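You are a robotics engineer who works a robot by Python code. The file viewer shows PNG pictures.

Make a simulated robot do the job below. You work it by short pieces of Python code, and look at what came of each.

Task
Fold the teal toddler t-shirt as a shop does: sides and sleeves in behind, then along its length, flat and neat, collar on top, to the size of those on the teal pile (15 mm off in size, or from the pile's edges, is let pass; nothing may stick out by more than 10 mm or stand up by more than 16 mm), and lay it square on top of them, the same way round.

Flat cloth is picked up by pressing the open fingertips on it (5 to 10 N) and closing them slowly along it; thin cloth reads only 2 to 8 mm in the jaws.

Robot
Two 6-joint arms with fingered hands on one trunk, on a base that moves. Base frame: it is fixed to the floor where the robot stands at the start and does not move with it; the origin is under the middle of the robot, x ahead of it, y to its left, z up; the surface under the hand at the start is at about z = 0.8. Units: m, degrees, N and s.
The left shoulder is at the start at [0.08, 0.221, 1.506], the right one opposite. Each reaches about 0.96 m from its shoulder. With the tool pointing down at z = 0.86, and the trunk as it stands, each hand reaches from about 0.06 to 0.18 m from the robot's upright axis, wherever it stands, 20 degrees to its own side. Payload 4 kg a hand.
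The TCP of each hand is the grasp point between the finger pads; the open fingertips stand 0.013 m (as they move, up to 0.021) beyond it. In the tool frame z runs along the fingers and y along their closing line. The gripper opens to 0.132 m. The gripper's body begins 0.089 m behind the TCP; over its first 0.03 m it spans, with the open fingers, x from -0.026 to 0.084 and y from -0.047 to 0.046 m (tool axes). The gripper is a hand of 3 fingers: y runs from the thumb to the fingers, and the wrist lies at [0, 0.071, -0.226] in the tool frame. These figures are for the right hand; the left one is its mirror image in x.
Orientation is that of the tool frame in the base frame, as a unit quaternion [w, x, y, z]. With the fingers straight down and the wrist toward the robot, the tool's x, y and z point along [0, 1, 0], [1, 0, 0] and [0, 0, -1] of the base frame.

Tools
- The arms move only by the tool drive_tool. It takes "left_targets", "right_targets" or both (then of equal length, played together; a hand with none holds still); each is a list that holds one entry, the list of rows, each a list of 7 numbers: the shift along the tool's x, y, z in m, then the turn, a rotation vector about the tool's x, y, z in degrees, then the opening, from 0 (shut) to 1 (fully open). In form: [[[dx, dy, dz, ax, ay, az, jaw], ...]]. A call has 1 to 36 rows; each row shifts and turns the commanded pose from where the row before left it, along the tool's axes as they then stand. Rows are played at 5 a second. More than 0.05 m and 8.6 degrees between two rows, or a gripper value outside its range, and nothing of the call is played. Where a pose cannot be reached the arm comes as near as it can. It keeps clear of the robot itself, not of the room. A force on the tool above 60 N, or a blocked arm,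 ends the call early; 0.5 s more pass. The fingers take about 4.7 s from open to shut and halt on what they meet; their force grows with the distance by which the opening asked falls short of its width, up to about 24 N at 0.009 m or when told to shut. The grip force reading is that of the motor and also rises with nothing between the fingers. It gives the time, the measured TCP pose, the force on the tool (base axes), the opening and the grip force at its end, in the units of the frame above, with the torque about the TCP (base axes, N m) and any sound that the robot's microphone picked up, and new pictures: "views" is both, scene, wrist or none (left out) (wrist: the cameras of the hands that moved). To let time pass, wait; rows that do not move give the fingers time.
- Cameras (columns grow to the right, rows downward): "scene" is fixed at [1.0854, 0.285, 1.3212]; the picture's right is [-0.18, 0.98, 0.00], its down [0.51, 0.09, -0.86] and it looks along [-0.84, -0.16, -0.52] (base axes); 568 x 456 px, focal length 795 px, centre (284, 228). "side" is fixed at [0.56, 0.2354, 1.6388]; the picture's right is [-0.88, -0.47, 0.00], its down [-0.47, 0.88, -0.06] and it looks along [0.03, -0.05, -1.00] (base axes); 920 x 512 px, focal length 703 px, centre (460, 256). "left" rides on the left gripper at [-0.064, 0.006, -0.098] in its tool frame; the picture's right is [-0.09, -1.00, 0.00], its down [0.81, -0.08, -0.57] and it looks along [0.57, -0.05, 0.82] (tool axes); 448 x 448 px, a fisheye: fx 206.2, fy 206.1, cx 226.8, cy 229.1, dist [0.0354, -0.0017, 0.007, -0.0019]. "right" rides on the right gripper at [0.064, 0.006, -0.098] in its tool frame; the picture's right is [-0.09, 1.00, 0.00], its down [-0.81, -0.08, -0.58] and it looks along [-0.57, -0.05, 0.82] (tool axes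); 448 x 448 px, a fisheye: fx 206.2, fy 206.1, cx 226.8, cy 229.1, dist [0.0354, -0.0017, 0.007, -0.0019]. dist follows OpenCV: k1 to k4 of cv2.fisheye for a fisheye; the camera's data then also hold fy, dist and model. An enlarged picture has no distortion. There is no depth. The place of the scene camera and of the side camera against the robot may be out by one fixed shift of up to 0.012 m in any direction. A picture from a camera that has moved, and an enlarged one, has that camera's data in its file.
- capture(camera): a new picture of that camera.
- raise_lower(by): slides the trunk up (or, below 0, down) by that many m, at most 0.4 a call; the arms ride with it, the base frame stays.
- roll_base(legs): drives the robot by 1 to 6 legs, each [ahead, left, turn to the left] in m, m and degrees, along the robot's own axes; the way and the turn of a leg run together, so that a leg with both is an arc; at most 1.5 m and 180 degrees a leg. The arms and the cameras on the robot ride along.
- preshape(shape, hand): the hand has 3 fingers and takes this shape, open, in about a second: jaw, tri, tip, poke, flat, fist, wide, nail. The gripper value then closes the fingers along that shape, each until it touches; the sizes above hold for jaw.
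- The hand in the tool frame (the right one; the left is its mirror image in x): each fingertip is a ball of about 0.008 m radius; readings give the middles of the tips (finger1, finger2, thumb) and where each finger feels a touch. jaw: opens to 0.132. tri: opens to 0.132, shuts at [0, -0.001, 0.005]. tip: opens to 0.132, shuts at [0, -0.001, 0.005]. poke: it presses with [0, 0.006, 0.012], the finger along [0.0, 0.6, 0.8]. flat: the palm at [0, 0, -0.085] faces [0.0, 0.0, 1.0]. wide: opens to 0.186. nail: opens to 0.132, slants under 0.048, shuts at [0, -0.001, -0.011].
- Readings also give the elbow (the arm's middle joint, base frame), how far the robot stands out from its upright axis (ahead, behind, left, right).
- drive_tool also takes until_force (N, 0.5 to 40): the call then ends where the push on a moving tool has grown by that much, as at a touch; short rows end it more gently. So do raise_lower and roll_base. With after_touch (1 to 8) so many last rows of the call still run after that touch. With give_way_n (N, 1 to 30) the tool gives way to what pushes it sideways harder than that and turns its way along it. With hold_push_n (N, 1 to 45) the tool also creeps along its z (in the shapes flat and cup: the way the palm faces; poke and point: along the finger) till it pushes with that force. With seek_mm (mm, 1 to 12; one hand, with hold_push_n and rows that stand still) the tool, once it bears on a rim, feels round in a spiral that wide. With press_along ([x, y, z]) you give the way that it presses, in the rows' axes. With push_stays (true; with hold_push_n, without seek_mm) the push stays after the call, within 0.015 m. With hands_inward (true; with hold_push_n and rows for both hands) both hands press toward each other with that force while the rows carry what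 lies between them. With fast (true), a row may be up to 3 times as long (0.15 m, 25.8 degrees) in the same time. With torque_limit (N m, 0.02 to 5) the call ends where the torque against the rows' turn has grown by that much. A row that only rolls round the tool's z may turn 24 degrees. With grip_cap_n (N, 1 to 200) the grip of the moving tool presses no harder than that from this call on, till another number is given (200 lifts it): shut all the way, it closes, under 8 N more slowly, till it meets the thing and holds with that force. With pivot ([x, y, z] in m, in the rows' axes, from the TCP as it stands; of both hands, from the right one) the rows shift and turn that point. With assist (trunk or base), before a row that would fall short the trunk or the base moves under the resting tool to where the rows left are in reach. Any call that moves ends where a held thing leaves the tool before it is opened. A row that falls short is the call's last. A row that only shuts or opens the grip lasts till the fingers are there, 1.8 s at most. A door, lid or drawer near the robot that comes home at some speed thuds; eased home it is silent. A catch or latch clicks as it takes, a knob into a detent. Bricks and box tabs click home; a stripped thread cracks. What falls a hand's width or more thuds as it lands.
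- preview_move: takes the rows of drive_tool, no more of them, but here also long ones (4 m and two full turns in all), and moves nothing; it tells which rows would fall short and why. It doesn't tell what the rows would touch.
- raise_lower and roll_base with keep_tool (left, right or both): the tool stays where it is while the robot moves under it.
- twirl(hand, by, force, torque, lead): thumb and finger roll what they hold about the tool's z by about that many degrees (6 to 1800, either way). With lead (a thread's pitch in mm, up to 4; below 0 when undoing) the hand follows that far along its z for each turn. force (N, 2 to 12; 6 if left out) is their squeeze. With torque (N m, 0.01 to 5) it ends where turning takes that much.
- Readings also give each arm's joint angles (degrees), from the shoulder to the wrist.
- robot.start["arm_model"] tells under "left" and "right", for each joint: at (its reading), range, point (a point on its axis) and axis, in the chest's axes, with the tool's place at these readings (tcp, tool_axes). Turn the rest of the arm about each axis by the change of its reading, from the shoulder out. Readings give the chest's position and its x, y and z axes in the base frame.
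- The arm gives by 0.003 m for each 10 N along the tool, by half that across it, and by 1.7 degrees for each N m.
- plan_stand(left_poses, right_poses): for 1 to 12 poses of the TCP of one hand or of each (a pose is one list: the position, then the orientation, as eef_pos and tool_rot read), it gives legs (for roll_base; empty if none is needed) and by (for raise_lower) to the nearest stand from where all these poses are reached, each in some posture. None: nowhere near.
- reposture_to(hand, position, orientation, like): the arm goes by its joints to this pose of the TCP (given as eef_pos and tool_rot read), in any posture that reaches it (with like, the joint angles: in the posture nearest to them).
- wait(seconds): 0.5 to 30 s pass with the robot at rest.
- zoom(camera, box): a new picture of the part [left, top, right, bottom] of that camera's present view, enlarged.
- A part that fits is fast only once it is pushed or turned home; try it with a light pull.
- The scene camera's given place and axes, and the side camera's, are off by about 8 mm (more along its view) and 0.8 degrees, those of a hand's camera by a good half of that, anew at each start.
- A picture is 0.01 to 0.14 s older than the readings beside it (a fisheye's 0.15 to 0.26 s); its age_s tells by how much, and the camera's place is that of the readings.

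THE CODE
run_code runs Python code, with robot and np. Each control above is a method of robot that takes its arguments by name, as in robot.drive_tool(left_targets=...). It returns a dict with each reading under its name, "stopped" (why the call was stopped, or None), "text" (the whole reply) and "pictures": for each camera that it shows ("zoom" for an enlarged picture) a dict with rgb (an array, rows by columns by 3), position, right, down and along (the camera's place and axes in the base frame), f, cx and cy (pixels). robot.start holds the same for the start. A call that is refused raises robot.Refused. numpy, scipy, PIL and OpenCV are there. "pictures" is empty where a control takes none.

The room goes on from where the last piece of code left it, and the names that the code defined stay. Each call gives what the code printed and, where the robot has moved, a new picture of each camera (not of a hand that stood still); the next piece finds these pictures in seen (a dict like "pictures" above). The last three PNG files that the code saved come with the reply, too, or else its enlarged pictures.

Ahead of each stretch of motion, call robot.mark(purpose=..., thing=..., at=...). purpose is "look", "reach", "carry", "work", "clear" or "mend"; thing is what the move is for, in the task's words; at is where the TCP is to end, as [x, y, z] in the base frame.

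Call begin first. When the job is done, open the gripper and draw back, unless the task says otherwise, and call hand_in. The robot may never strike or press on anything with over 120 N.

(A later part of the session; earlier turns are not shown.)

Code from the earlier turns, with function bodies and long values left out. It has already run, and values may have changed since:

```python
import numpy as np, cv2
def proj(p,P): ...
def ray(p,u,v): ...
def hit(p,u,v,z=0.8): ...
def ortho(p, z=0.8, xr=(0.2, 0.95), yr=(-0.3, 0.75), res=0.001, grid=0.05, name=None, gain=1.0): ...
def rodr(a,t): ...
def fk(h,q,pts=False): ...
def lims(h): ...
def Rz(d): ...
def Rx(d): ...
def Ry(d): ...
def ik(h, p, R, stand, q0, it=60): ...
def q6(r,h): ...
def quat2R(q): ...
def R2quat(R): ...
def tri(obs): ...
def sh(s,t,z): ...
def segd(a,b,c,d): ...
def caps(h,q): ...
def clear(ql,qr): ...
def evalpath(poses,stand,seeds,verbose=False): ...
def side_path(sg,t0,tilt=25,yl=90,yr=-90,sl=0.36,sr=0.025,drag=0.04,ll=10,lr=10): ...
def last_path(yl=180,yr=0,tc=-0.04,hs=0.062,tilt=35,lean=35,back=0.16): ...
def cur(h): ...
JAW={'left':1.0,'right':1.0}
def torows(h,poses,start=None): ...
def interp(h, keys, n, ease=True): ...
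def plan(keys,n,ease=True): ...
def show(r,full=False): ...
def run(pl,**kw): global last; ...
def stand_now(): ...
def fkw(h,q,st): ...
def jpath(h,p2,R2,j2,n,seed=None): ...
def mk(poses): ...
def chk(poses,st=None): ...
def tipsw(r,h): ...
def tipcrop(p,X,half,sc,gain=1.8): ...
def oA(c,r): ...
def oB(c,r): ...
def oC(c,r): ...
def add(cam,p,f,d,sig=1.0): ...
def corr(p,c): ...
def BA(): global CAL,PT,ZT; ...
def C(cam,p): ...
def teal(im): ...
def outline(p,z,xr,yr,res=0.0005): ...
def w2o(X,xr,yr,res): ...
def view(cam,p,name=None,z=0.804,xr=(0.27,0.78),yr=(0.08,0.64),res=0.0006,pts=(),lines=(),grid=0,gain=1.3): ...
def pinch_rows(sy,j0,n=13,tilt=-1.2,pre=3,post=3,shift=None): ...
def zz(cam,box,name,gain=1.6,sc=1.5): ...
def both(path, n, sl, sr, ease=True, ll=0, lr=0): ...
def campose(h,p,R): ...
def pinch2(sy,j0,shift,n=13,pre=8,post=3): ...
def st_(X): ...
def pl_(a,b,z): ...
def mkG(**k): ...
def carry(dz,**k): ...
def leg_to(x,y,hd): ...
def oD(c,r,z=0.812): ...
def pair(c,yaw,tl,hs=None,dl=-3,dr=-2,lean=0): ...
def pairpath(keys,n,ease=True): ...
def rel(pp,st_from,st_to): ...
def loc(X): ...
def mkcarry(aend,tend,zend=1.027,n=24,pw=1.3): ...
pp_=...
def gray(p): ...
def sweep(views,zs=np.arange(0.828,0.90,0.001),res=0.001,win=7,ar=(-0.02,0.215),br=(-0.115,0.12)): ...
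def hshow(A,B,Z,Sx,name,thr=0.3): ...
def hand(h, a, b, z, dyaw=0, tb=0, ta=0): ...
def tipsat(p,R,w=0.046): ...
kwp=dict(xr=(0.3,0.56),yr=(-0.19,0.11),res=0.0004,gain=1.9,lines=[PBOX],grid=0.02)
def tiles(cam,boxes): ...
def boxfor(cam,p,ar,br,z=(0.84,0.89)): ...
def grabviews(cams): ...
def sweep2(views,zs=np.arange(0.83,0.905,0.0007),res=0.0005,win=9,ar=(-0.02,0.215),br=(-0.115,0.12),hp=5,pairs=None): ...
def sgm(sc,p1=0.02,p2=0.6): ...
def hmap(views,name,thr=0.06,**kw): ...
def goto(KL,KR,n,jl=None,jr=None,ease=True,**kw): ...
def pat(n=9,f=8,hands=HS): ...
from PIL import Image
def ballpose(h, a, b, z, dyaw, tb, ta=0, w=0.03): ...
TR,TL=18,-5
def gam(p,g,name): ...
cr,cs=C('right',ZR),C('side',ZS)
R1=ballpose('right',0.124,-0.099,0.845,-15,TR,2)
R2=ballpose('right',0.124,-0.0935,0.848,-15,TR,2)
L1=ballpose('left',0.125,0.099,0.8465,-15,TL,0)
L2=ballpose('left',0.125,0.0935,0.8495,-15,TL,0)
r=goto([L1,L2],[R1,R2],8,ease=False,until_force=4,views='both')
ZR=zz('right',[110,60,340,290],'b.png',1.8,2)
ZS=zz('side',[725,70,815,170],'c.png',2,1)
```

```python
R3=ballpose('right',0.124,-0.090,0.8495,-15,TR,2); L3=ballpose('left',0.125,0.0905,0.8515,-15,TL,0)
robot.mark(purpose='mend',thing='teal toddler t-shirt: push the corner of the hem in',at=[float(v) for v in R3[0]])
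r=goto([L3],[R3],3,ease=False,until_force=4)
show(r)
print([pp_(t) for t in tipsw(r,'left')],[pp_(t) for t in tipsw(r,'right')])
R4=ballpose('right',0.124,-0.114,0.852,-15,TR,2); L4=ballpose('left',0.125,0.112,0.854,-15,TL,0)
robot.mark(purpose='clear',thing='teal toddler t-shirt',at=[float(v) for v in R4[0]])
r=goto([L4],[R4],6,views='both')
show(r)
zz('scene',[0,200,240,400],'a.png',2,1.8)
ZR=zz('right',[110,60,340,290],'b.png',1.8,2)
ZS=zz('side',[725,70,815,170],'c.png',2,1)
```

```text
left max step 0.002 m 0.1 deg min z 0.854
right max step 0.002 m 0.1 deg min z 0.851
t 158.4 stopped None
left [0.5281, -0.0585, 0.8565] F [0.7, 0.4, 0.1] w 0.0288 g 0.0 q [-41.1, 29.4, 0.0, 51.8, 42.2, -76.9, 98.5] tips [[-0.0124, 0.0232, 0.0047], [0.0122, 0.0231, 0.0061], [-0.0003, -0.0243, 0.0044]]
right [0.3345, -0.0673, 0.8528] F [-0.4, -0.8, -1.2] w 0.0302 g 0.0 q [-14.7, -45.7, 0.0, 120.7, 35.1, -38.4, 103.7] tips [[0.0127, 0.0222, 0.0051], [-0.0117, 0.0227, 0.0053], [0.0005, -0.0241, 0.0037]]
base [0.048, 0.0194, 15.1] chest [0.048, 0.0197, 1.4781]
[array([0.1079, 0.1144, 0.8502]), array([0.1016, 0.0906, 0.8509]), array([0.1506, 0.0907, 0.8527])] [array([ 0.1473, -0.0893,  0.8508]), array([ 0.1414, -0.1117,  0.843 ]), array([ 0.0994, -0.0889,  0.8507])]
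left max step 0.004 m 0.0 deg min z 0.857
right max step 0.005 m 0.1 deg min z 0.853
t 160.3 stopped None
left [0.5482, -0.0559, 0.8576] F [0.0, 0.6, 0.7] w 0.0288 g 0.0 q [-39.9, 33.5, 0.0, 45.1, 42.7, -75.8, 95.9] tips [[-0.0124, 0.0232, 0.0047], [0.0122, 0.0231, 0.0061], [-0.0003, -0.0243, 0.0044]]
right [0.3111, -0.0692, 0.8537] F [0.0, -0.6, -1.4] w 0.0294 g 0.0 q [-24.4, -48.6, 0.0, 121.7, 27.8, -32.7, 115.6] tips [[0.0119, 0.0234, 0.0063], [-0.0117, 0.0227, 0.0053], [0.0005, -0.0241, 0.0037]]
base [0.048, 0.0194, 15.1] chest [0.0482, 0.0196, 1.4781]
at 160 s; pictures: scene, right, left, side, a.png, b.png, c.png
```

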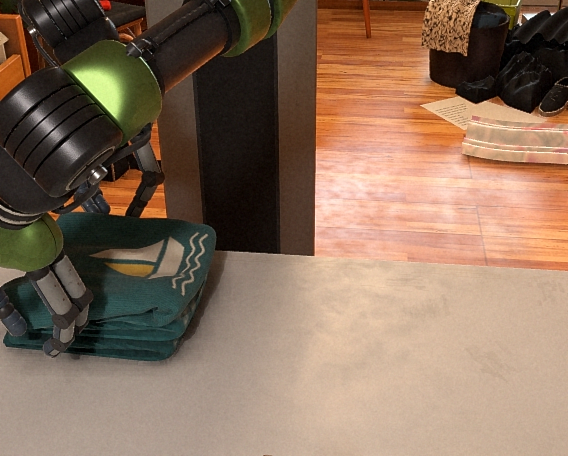

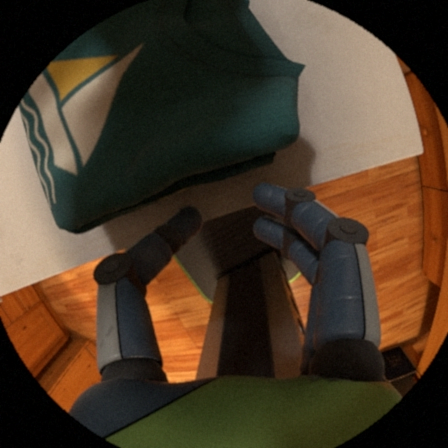

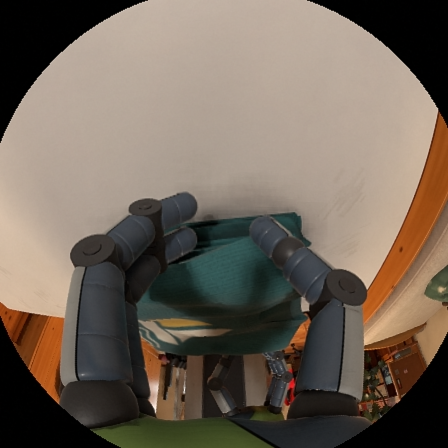

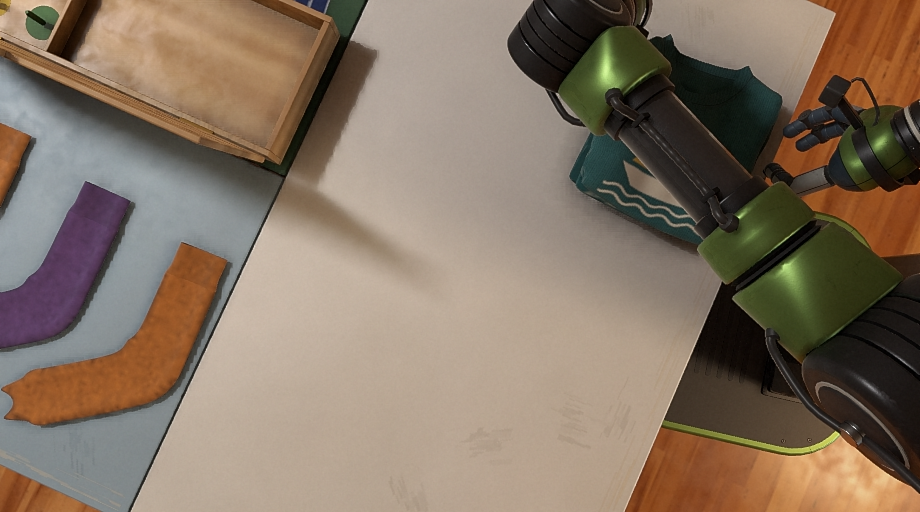

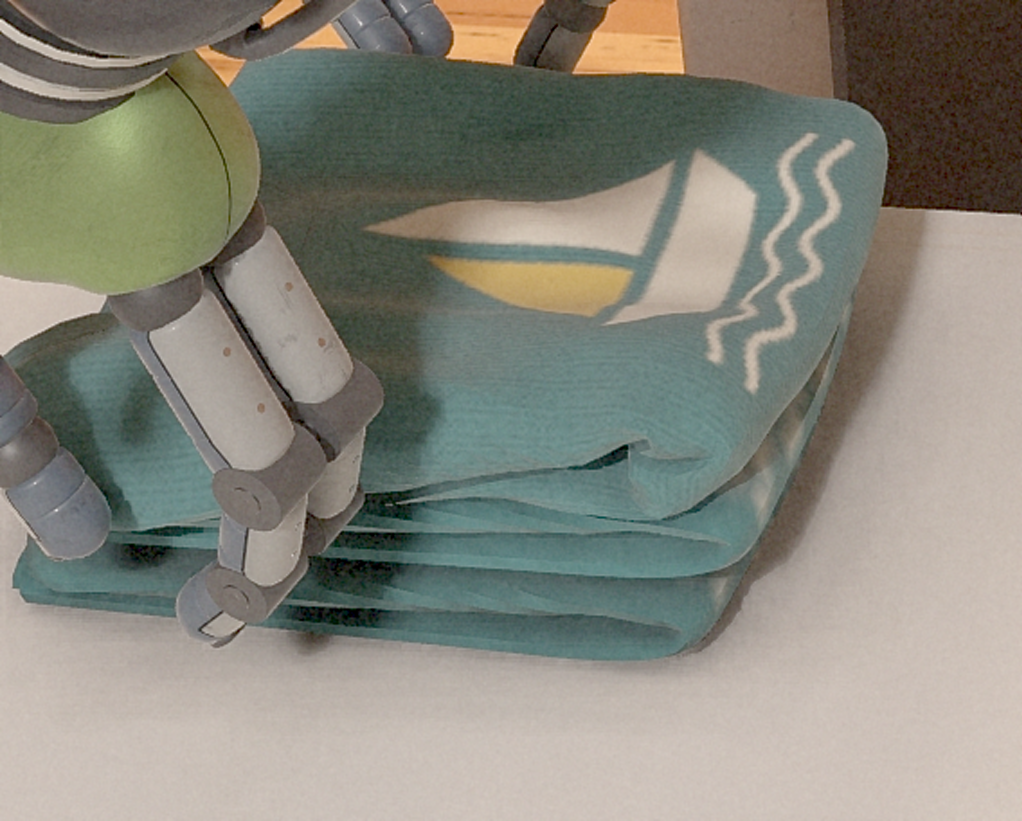

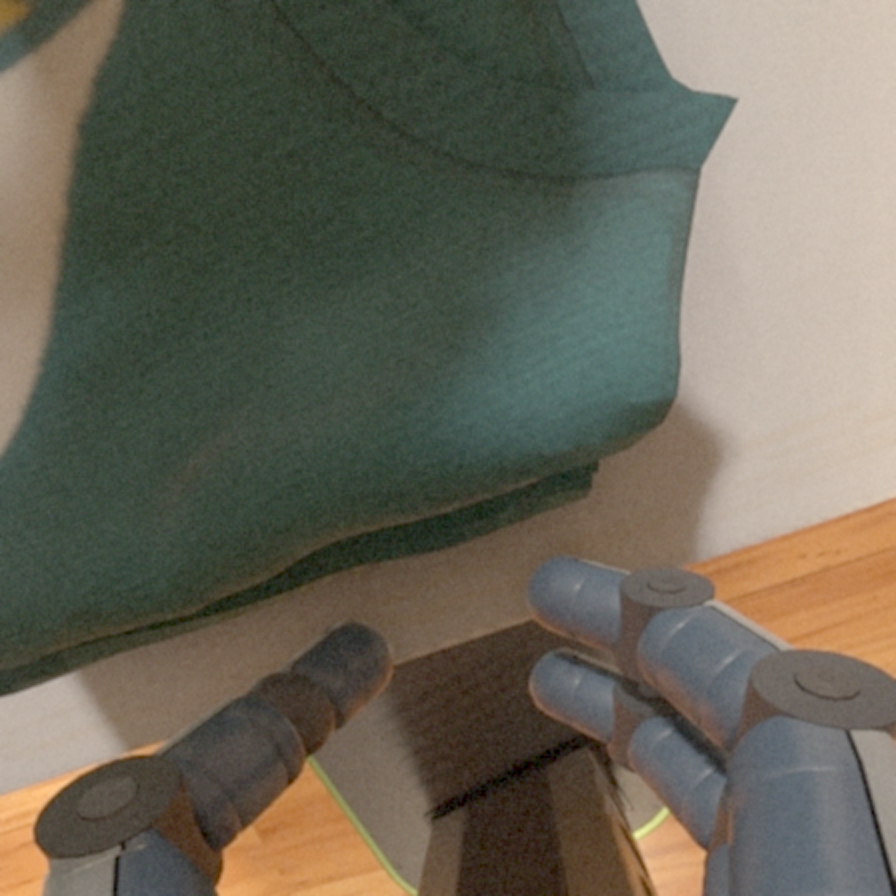

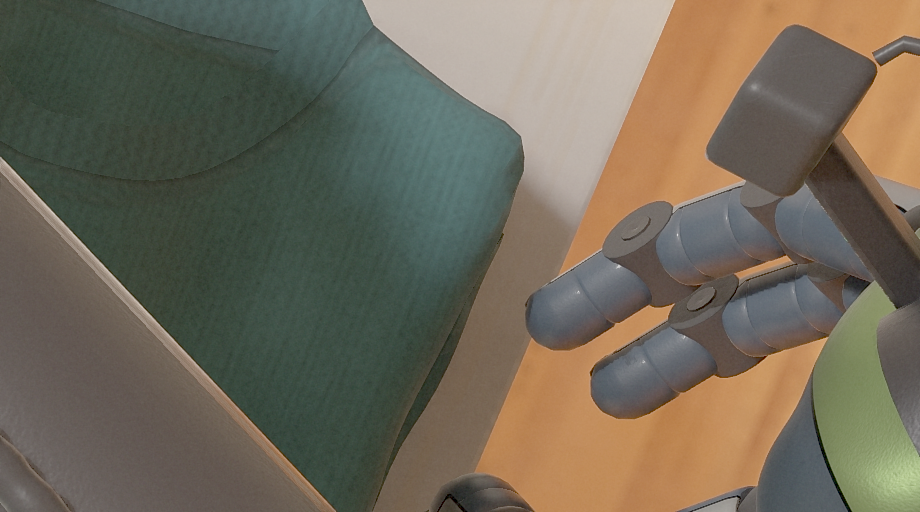

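```python
cr,cs=C('right',ZR),C('side',ZS)
print('corner',pp_(tri([(cr,590/2,494/2),(cs,501,250)])[0]))
for uv in [(590,494),(520,520),(440,548),(340,572),(200,620),(100,655),(0,695)]:
    print('hem',pp_(hit(cr,uv[0]/2,uv[1]/2,0.847)))
for uv in [(668,412),(590,462),(500,490),(400,520),(320,545),(220,598),(100,640),(0,668)]:
    print('top',pp_(hit(cr,uv[0]/2,uv[1]/2,0.863)))
ZL=zz('left',[130,160,330,360],'b.png',1.8,2)
ZC=zz('scene',[0,270,120,360],'a.png',2,1.8)
print(pp_(C('left',ZL)['position']))
```

```text
corner [ 0.1578 -0.0975  0.8477]
hem [ 0.1587 -0.0968  0.847 ]
hem [ 0.1436 -0.0969  0.847 ]
hem [ 0.1257 -0.0966  0.847 ]
hem [ 0.1029 -0.094   0.847 ]
hem [ 0.0674 -0.0932  0.847 ]
hem [ 0.0399 -0.0927  0.847 ]
hem [ 0.0097 -0.0933  0.847 ]
top [ 0.1723 -0.0879  0.863 ]
top [ 0.1578 -0.0911  0.863 ]
top [ 0.1414 -0.0901  0.863 ]
top [ 0.1222 -0.0888  0.863 ]
top [ 0.1061 -0.0879  0.863 ]
top [ 0.0828 -0.0905  0.863 ]
top [ 0.0546 -0.0899  0.863 ]
top [ 0.0302 -0.088   0.863 ]
[0.1378 0.1905 0.9435]
at 160 s; pictures: b.png, a.png
```

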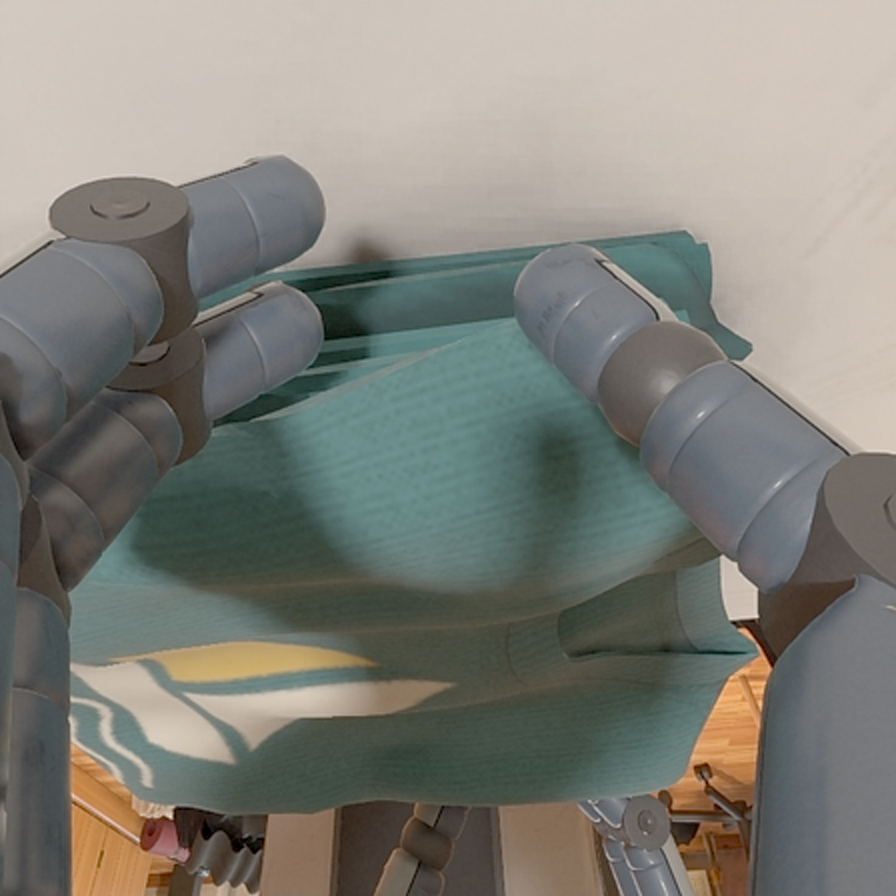

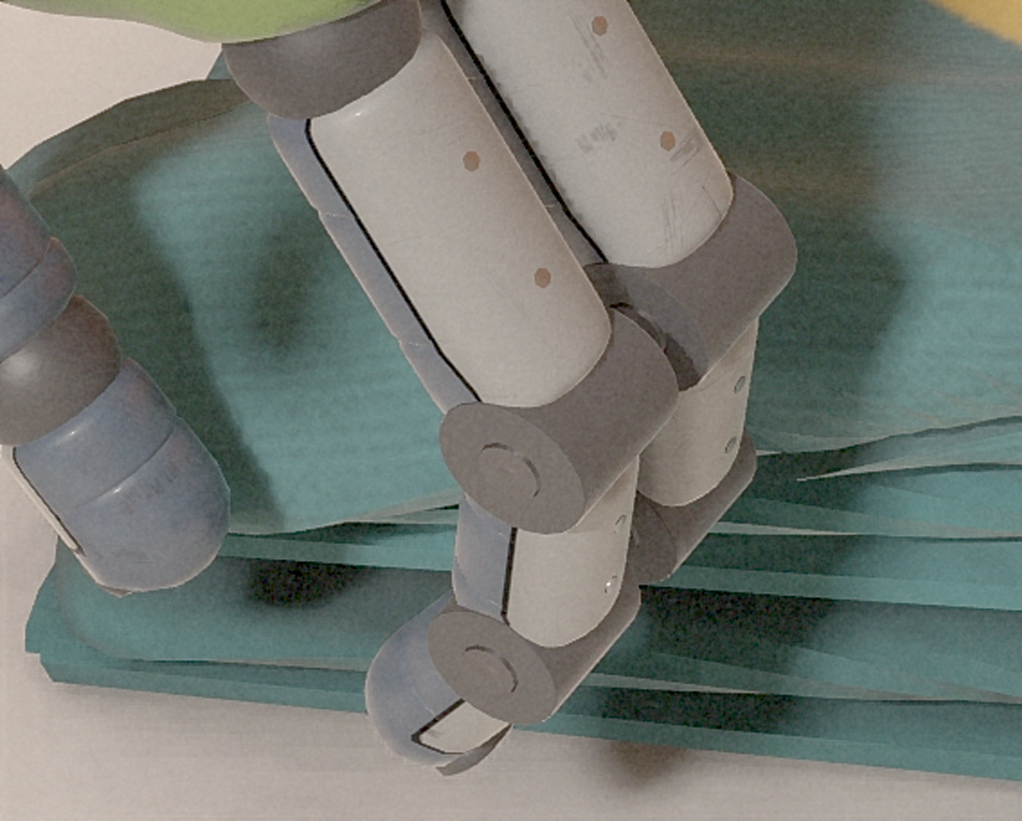

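```python
V17=grabviews(['scene','left','right','side'])
A,B,Z,S=hmap(V17,'c.png')
```

```text
at 160 s; pictures: c.png
```

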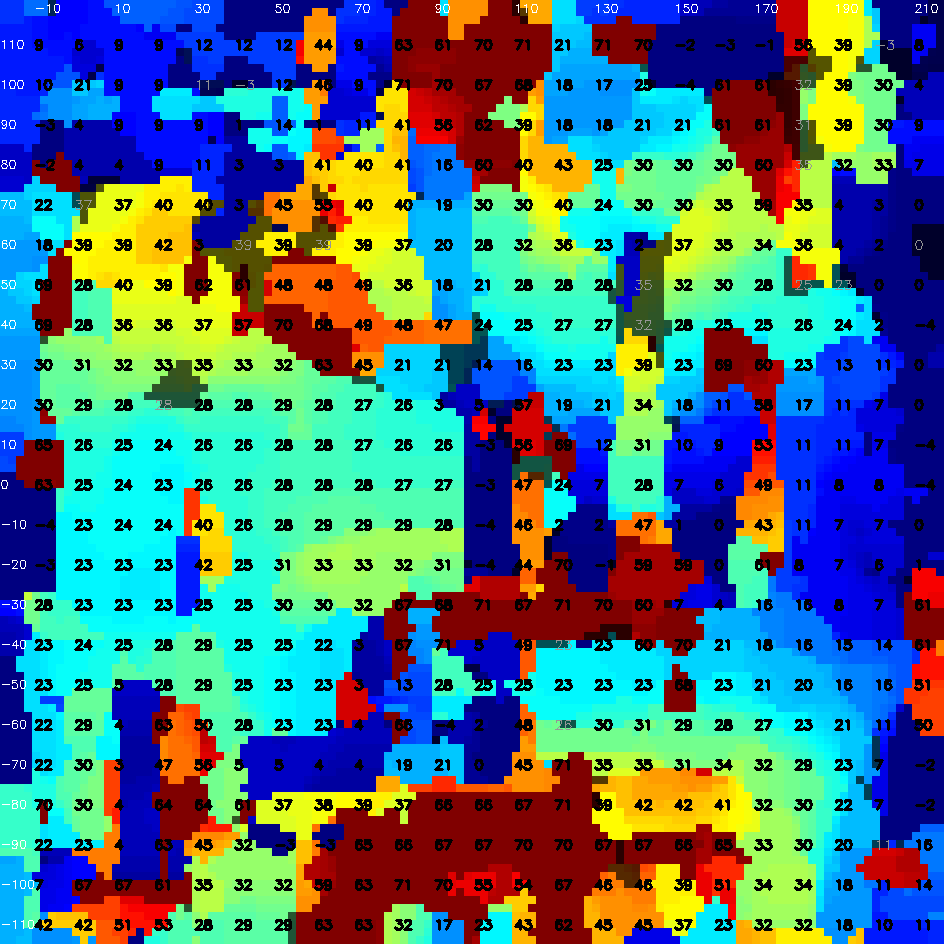

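```python
TR=24
KR=[ballpose('right',0.123,-0.103,0.8455,-15,21,2),ballpose('right',0.123,-0.0925,0.8482,-15,TR,2),ballpose('right',0.123,-0.082,0.8502,-15,TR,2)]
KL=[ballpose('left',0.124,0.102,0.8465,-15,TL,-2),ballpose('left',0.124,0.0925,0.8498,-15,TL,-2.5),ballpose('left',0.124,0.083,0.8515,-15,TL,-2.5)]
robot.mark(purpose='mend',thing='teal toddler t-shirt: push hem corner and far shoulder in',at=[float(v) for v in KR[-1][0]])
r=goto(KL,KR,12,ease=False,until_force=4,views='both')
show(r)
print([pp_(t) for t in tipsw(r,'left')],[pp_(t) for t in tipsw(r,'right')])
zz('scene',[0,200,240,400],'a.png',2,1.8)
ZR=zz('right',[110,60,340,290],'b.png',1.8,2)
ZL=zz('left',[130,160,330,360],'c.png',1.8,2)
```

```text
left max step 0.004 m 0.5 deg min z 0.850
right max step 0.004 m 0.8 deg min z 0.848
t 163.1 stopped None
left [0.521, -0.0577, 0.8557] F [1.0, 0.8, 0.6] w 0.0294 g 0.0 q [-42.3, 29.2, 0.0, 52.5, 39.5, -77.7, 100.8] tips [[-0.0124, 0.0232, 0.0047], [0.0122, 0.0231, 0.0061], [-0.0003, -0.0243, 0.0044]]
right [0.3418, -0.0657, 0.8525] F [-0.7, 0.0, -1.2] w 0.0302 g 0.0 q [-20.1, -46.8, 0.0, 119.0, 33.5, -28.7, 104.4] tips [[0.0116, 0.0228, 0.0049], [-0.0117, 0.0227, 0.0053], [0.0005, -0.0241, 0.0037]]
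base [0.048, 0.0194, 15.1] chest [0.048, 0.0198, 1.4781]
[array([0.1064, 0.1075, 0.8504]), array([0.1   , 0.0837, 0.8513]), array([0.1491, 0.0835, 0.8507])] [array([ 0.1464, -0.0829,  0.8509]), array([ 0.1403, -0.1032,  0.8412]), array([ 0.0983, -0.0814,  0.8512])]
at 163 s; pictures: scene, right, left, side, a.png, b.png, c.png
```

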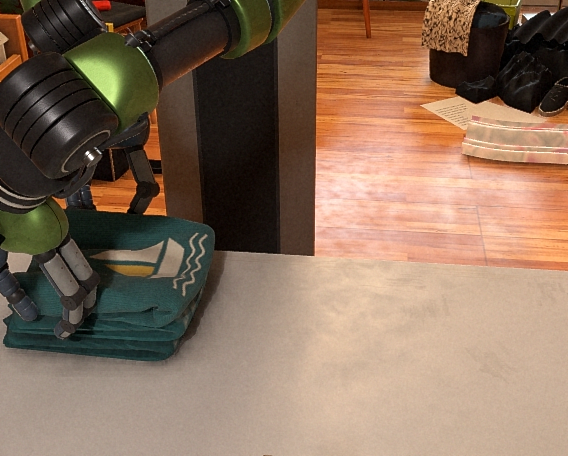

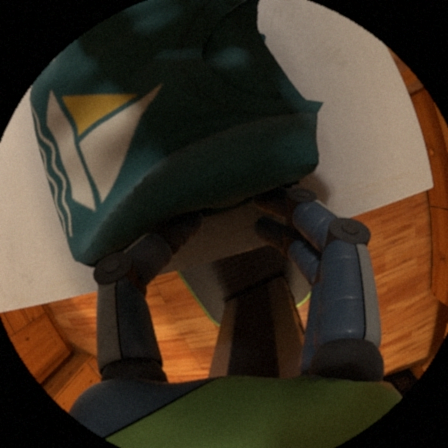

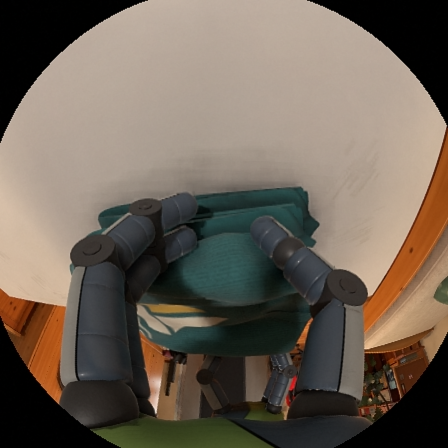

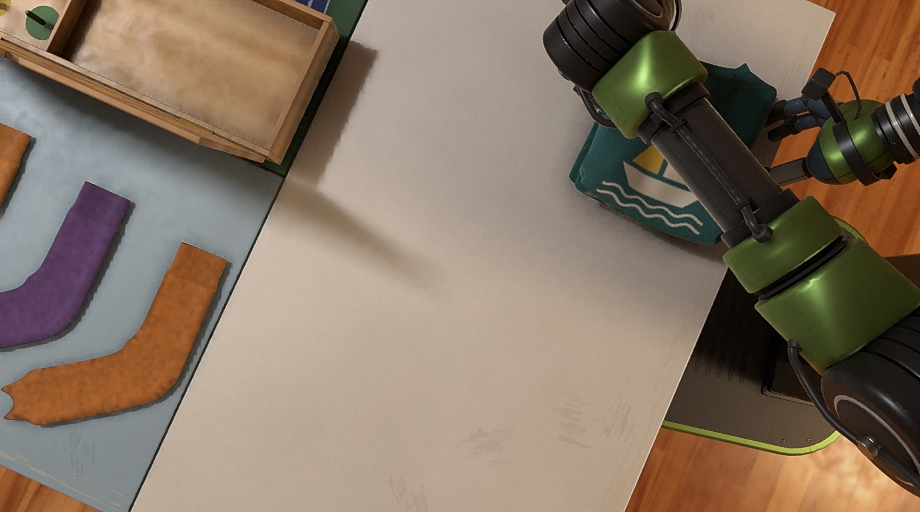

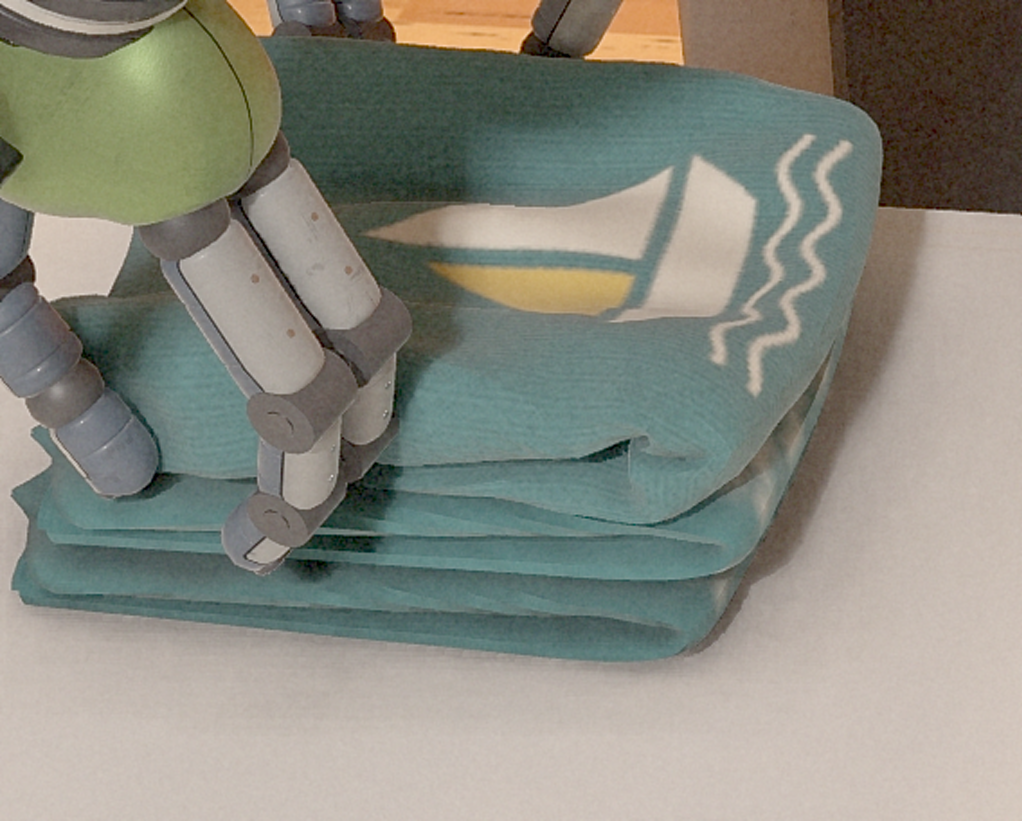

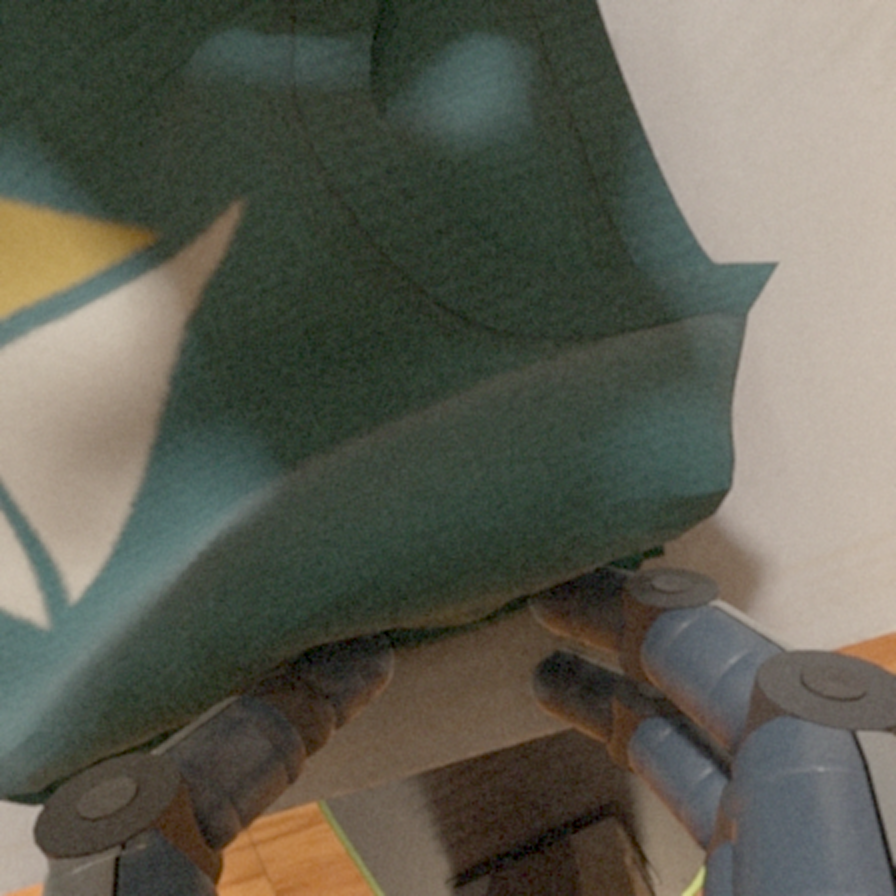

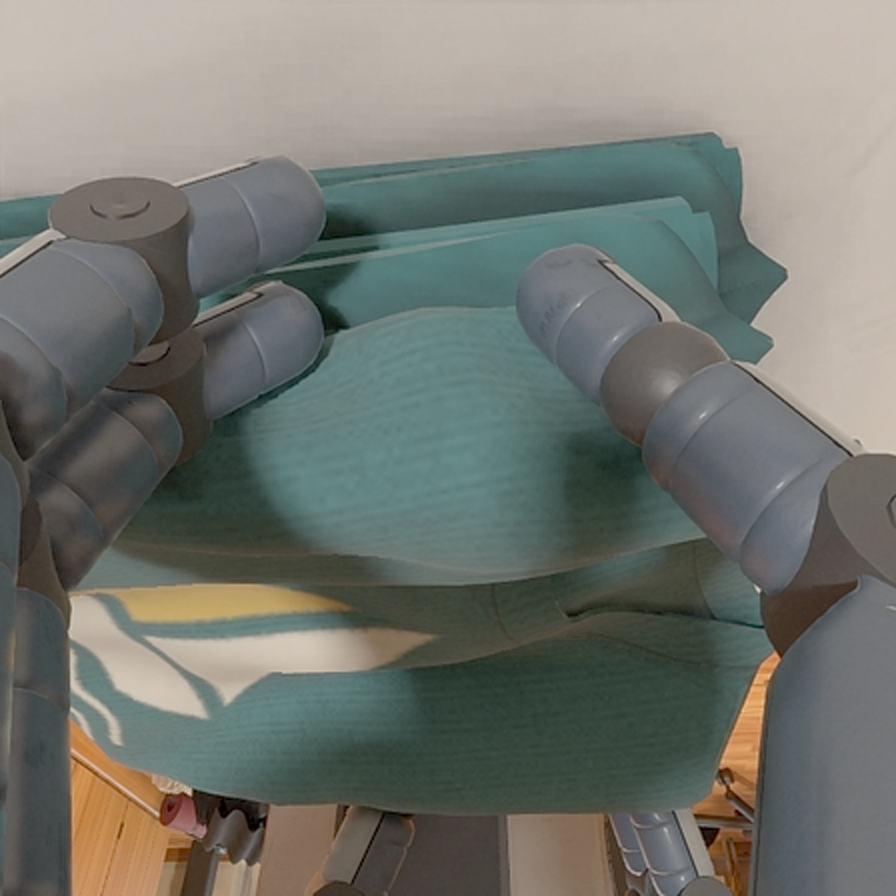

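```python
R4=ballpose('right',0.123,-0.114,0.8515,-15,TR,2); L4=ballpose('left',0.124,0.112,0.8515,-15,TL,-2.5)
pr_=interp('right',[R4+(JAW['right'],)],6,True); pr_+= [pr_[-1]]*6
pc=cur('left'); pl2=[(pc[0],pc[1],JAW['left'])]*5+interp('left',[L4+(JAW['left'],)],7,True)
robot.mark(purpose='clear',thing='teal toddler t-shirt',at=[float(v) for v in R4[0]])
r=run(mk({'left':pl2,'right':pr_}),views='both'); show(r)
ZC=zz('scene',[0,200,240,400],'a.png',2,1.8)
ZR=zz('right',[110,60,340,290],'b.png',1.8,2)
ZL=zz('left',[130,160,330,360],'c.png',1.8,2)
```

```text
left max step 0.005 m 0.0 deg min z 0.855
right max step 0.006 m 0.0 deg min z 0.853
t 166.7 stopped None
left [0.549, -0.0554, 0.8557] F [-0.1, 0.1, 0.4] w 0.0297 g 0.1 q [-40.7, 34.6, 0.0, 43.3, 40.3, -75.4, 96.7] tips [[-0.0124, 0.0232, 0.0047], [0.0122, 0.0231, 0.0061], [-0.0003, -0.0243, 0.0044]]
right [0.3102, -0.067, 0.8531] F [0.0, -0.5, -1.8] w 0.0302 g 0.2 q [-43.9, -50.1, 0.0, 119.7, -7.8, -20.3, 157.6] tips [[0.0116, 0.0228, 0.0049], [-0.0117, 0.0227, 0.0053], [0.0005, -0.0241, 0.0037]]
base [0.048, 0.0194, 15.1] chest [0.0484, 0.0193, 1.4785]
at 167 s; pictures: scene, right, left, side, a.png, b.png, c.png
```

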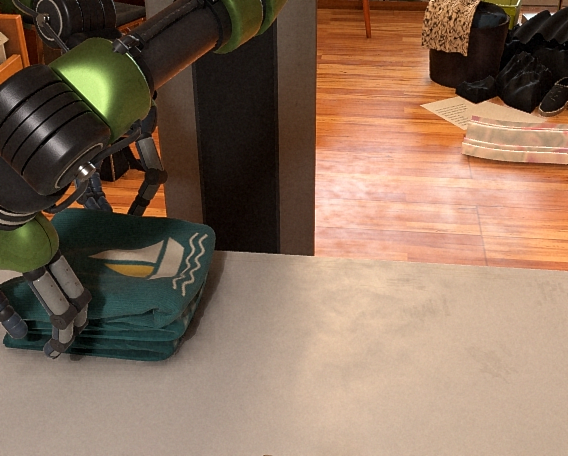

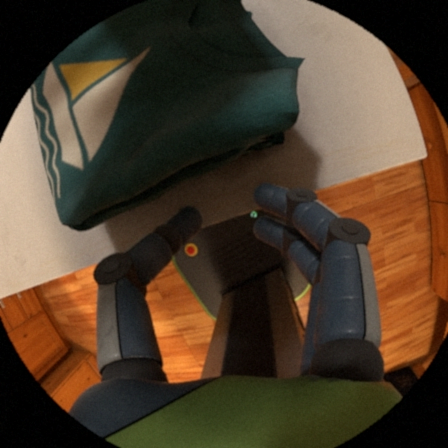

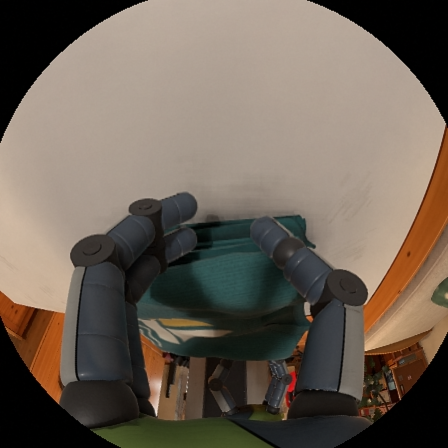

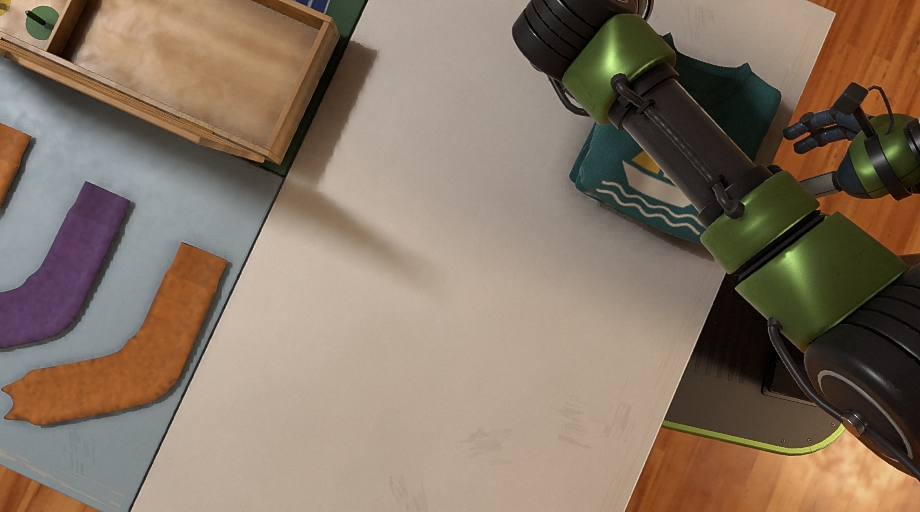

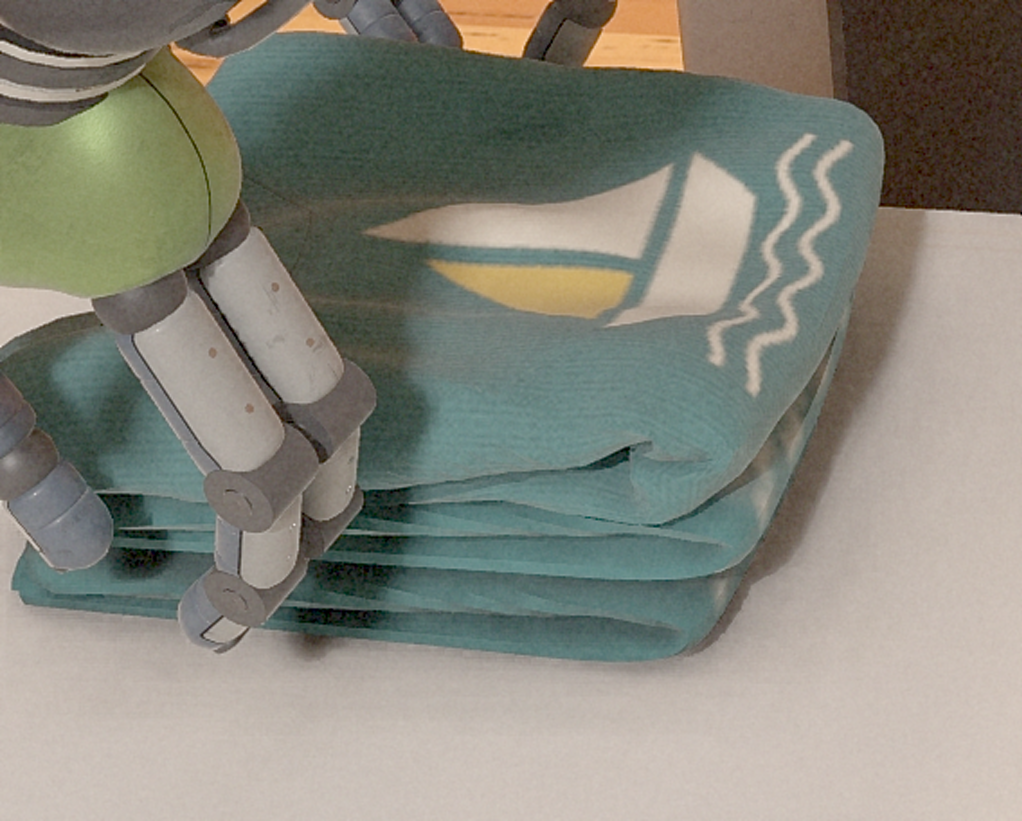

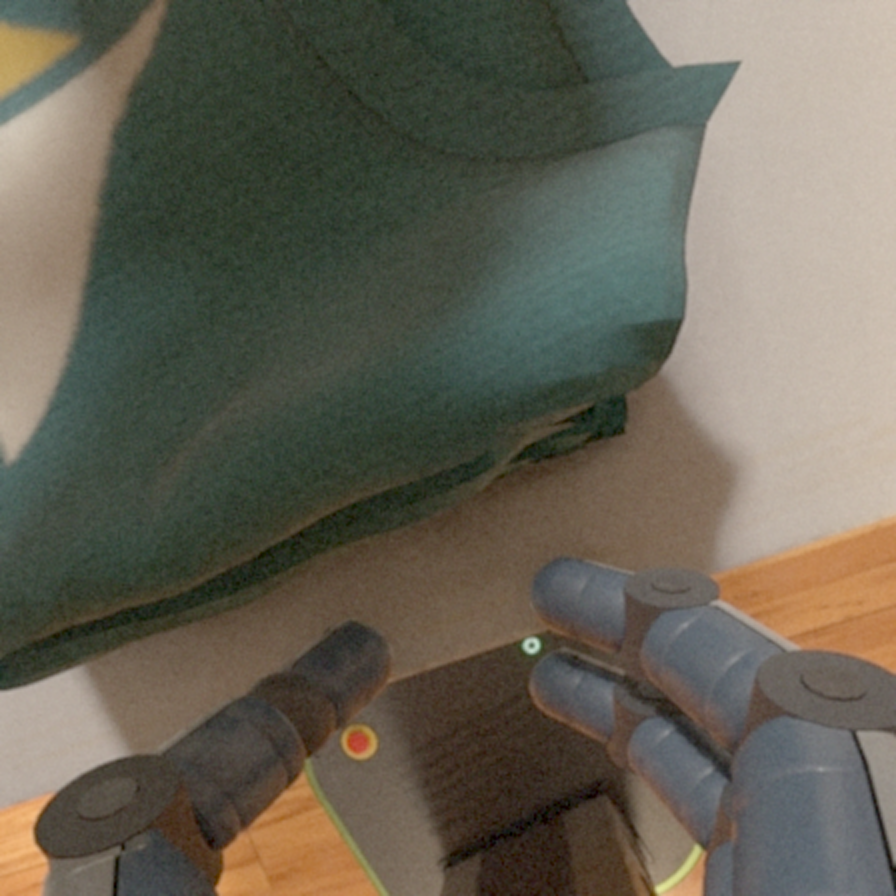

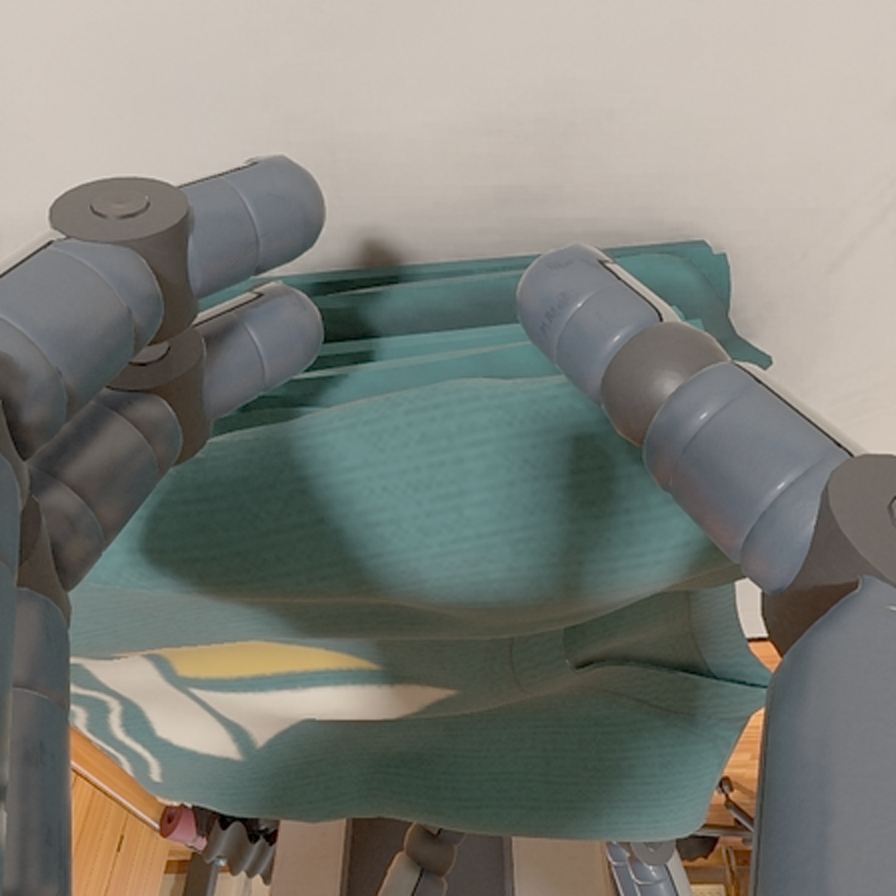

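```python
cr,cl,cc=C('right',ZR),C('left',ZL),C('scene',ZC)
for uv in [(626,434),(520,462),(440,508),(340,550),(200,618),(100,655),(10,688)]:
    print('hem',pp_(hit(cr,uv[0]/2,uv[1]/2,0.849)))
for uv in [(672,360),(590,405),(490,450),(400,485),(320,520),(220,575),(100,618),(10,658)]:
    print('top',pp_(hit(cr,uv[0]/2,uv[1]/2,0.866)))
def atb(c,u,v,b):
    o=pp_(c['position']); q=pp_(c['position']+ray(c,u,v)); d=q-o; return o+d*(b-o[1])/d[1]
for uv in [(280,32),(330,33),(400,39),(460,50),(540,63),(620,68),(700,73),(780,91),(840,100)]:
    print('sil scene',[np.round(atb(cc,uv[0]/1.8,uv[1]/1.8,b)*[1000,1000,1000]-[0,0,834],1).tolist() for b in (-0.07,-0.08)])
for uv in [(690,835),(600,838),(500,832),(400,820),(300,820),(220,812)]:
    print('sil left',[np.round(atb(cl,uv[0]/2,uv[1]/2,b)*[1000,1000,1000]-[0,0,834],1).tolist() for b in (-0.07,-0.08)])
ZS=zz('side',[700,50,800,170],'b.png',2,1.5)
ZR2=zz('right',[190,90,320,220],'c.png',2.4,2)
```

```text
hem [ 0.1665 -0.0889  0.849 ]
hem [ 0.1451 -0.0865  0.849 ]
hem [ 0.1264 -0.0892  0.849 ]
hem [ 0.1024 -0.0898  0.849 ]
hem [ 0.065  -0.0927  0.849 ]
hem [ 0.0368 -0.0924  0.849 ]
hem [ 0.0096 -0.0921  0.849 ]
top [ 0.173 -0.083  0.866]
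top [ 0.1584 -0.0847  0.866 ]
top [ 0.14   -0.0855  0.866 ]
top [ 0.1226 -0.0853  0.866 ]
top [ 0.1059 -0.0858  0.866 ]
top [ 0.0828 -0.0884  0.866 ]
top [ 0.0545 -0.0875  0.866 ]
top [ 0.0308 -0.0883  0.866 ]
sil scene [[158.1, -70.0, 49.9], [162.6, -80.0, 44.0]]
sil scene [[143.7, -70.0, 50.3], [148.0, -80.0, 44.4]]
sil scene [[124.0, -70.0, 49.5], [128.0, -80.0, 43.6]]
sil scene [[107.3, -70.0, 46.9], [111.1, -80.0, 41.0]]
sil scene [[85.1, -70.0, 44.0], [88.6, -80.0, 38.0]]
sil scene [[62.7, -70.0, 43.7], [65.9, -80.0, 37.7]]
sil scene [[40.4, -70.0, 43.3], [43.3, -80.0, 37.4]]
sil scene [[18.4, -70.0, 38.8], [21.0, -80.0, 32.8]]
sil scene [[1.9, -70.0, 36.9], [4.3, -80.0, 30.9]]
sil left [[170.1, -70.0, 45.7], [171.2, -80.0, 43.3]]
sil left [[145.1, -70.0, 46.0], [145.3, -80.0, 43.6]]
sil left [[116.6, -70.0, 44.1], [115.6, -80.0, 41.7]]
sil left [[86.6, -70.0, 40.6], [84.5, -80.0, 38.1]]
sil left [[55.3, -70.0, 40.1], [52.0, -80.0, 37.5]]
sil left [[28.8, -70.0, 37.5], [24.5, -80.0, 34.8]]
at 167 s; pictures: b.png, c.png
```

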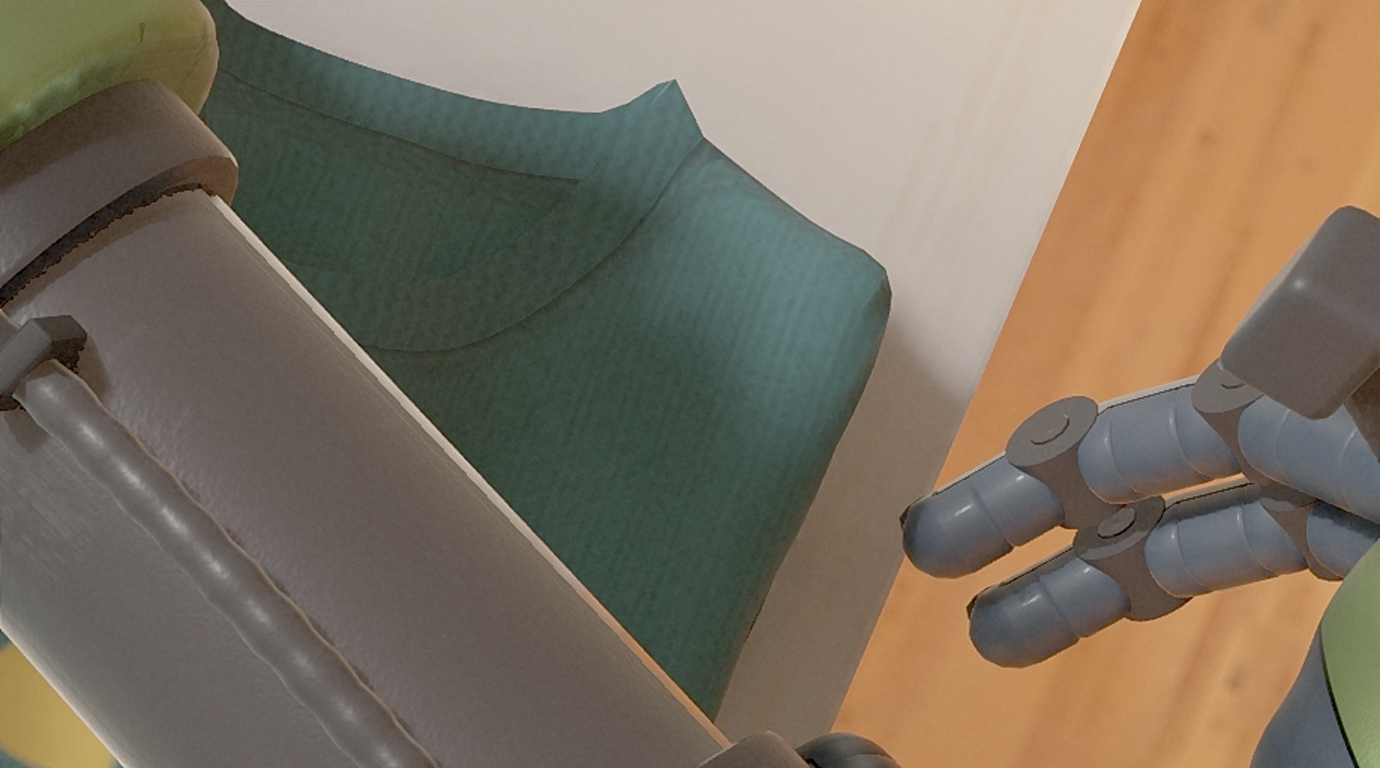

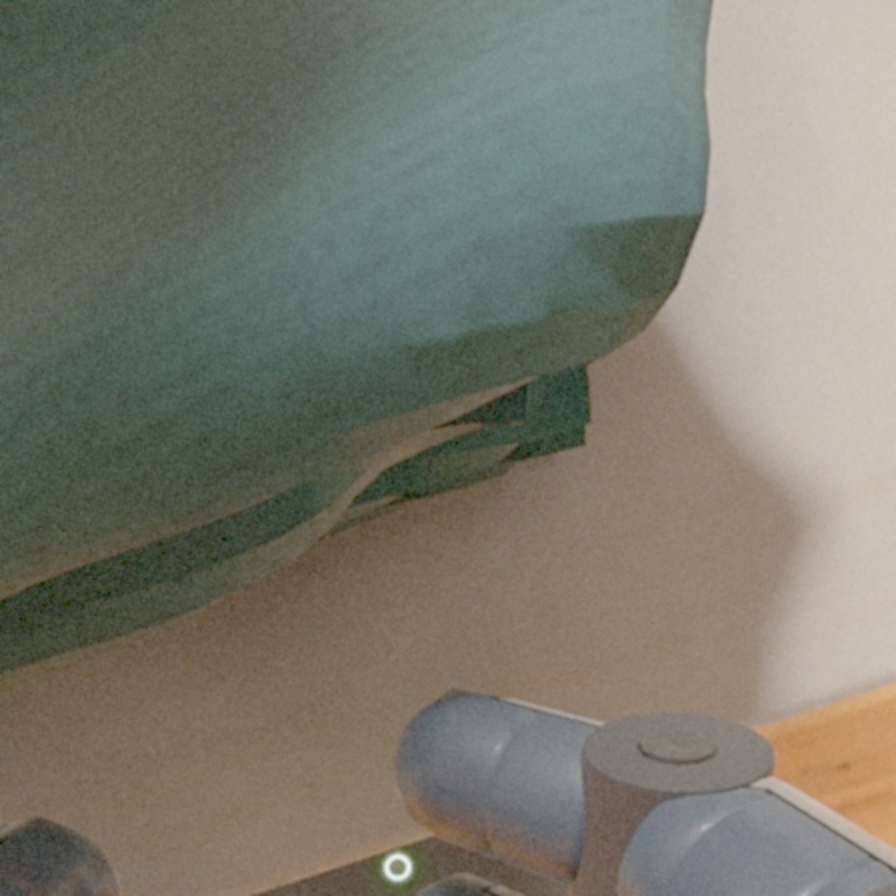

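```python
RH=ballpose('right',0.125,-0.080,0.915,-15,14,2); LH=hand('left',0.032,0.062,0.925,0,0,0)
KR=[ballpose('right',0.123,-0.108,0.893,-15,17,2),RH]; KL=[hand('left',0.095,0.112,0.90,-8,-3,-1),LH]
robot.mark(purpose='mend',thing='teal toddler t-shirt: pat the high spots flat',at=[float(v) for v in RH[0]])
r=goto(KL,KR,10,views='both'); show(r)
V18=grabviews(['scene','left','right','side'])
A,B,Z,S=hmap(V18,'c.png')
ZC=zz('scene',[0,180,260,400],'a.png',2,1.8)
view('side',robot.zoom(camera='side',box=[540,0,820,280])['pictures']['zoom'],'b.png',z=0.856,**kwp)
```

```text
left max step 0.020 m 2.1 deg min z 0.862
right max step 0.010 m 1.8 deg min z 0.860
t 169.3 stopped None
left [0.4867, 0.034, 0.9251] F [0.1, 0.3, 0.7] w 0.0297 g 0.1 q [-34.9, 9.4, 0.0, 93.0, 36.1, -84.9, 116.1] tips [[-0.0124, 0.0232, 0.0047], [0.0122, 0.0231, 0.0061], [-0.0003, -0.0243, 0.0044]]
right [0.344, -0.0673, 0.9179] F [-0.3, -0.7, -0.8] w 0.0302 g 0.2 q [-8.7, -45.0, 0.0, 132.7, 31.7, -55.9, 109.3] tips [[0.0116, 0.0228, 0.0049], [-0.0117, 0.0227, 0.0053], [0.0005, -0.0241, 0.0037]]
base [0.048, 0.0194, 15.1] chest [0.0476, 0.0202, 1.4786]
at 169 s; pictures: scene, right, left, side, c.png, a.png, b.png
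```

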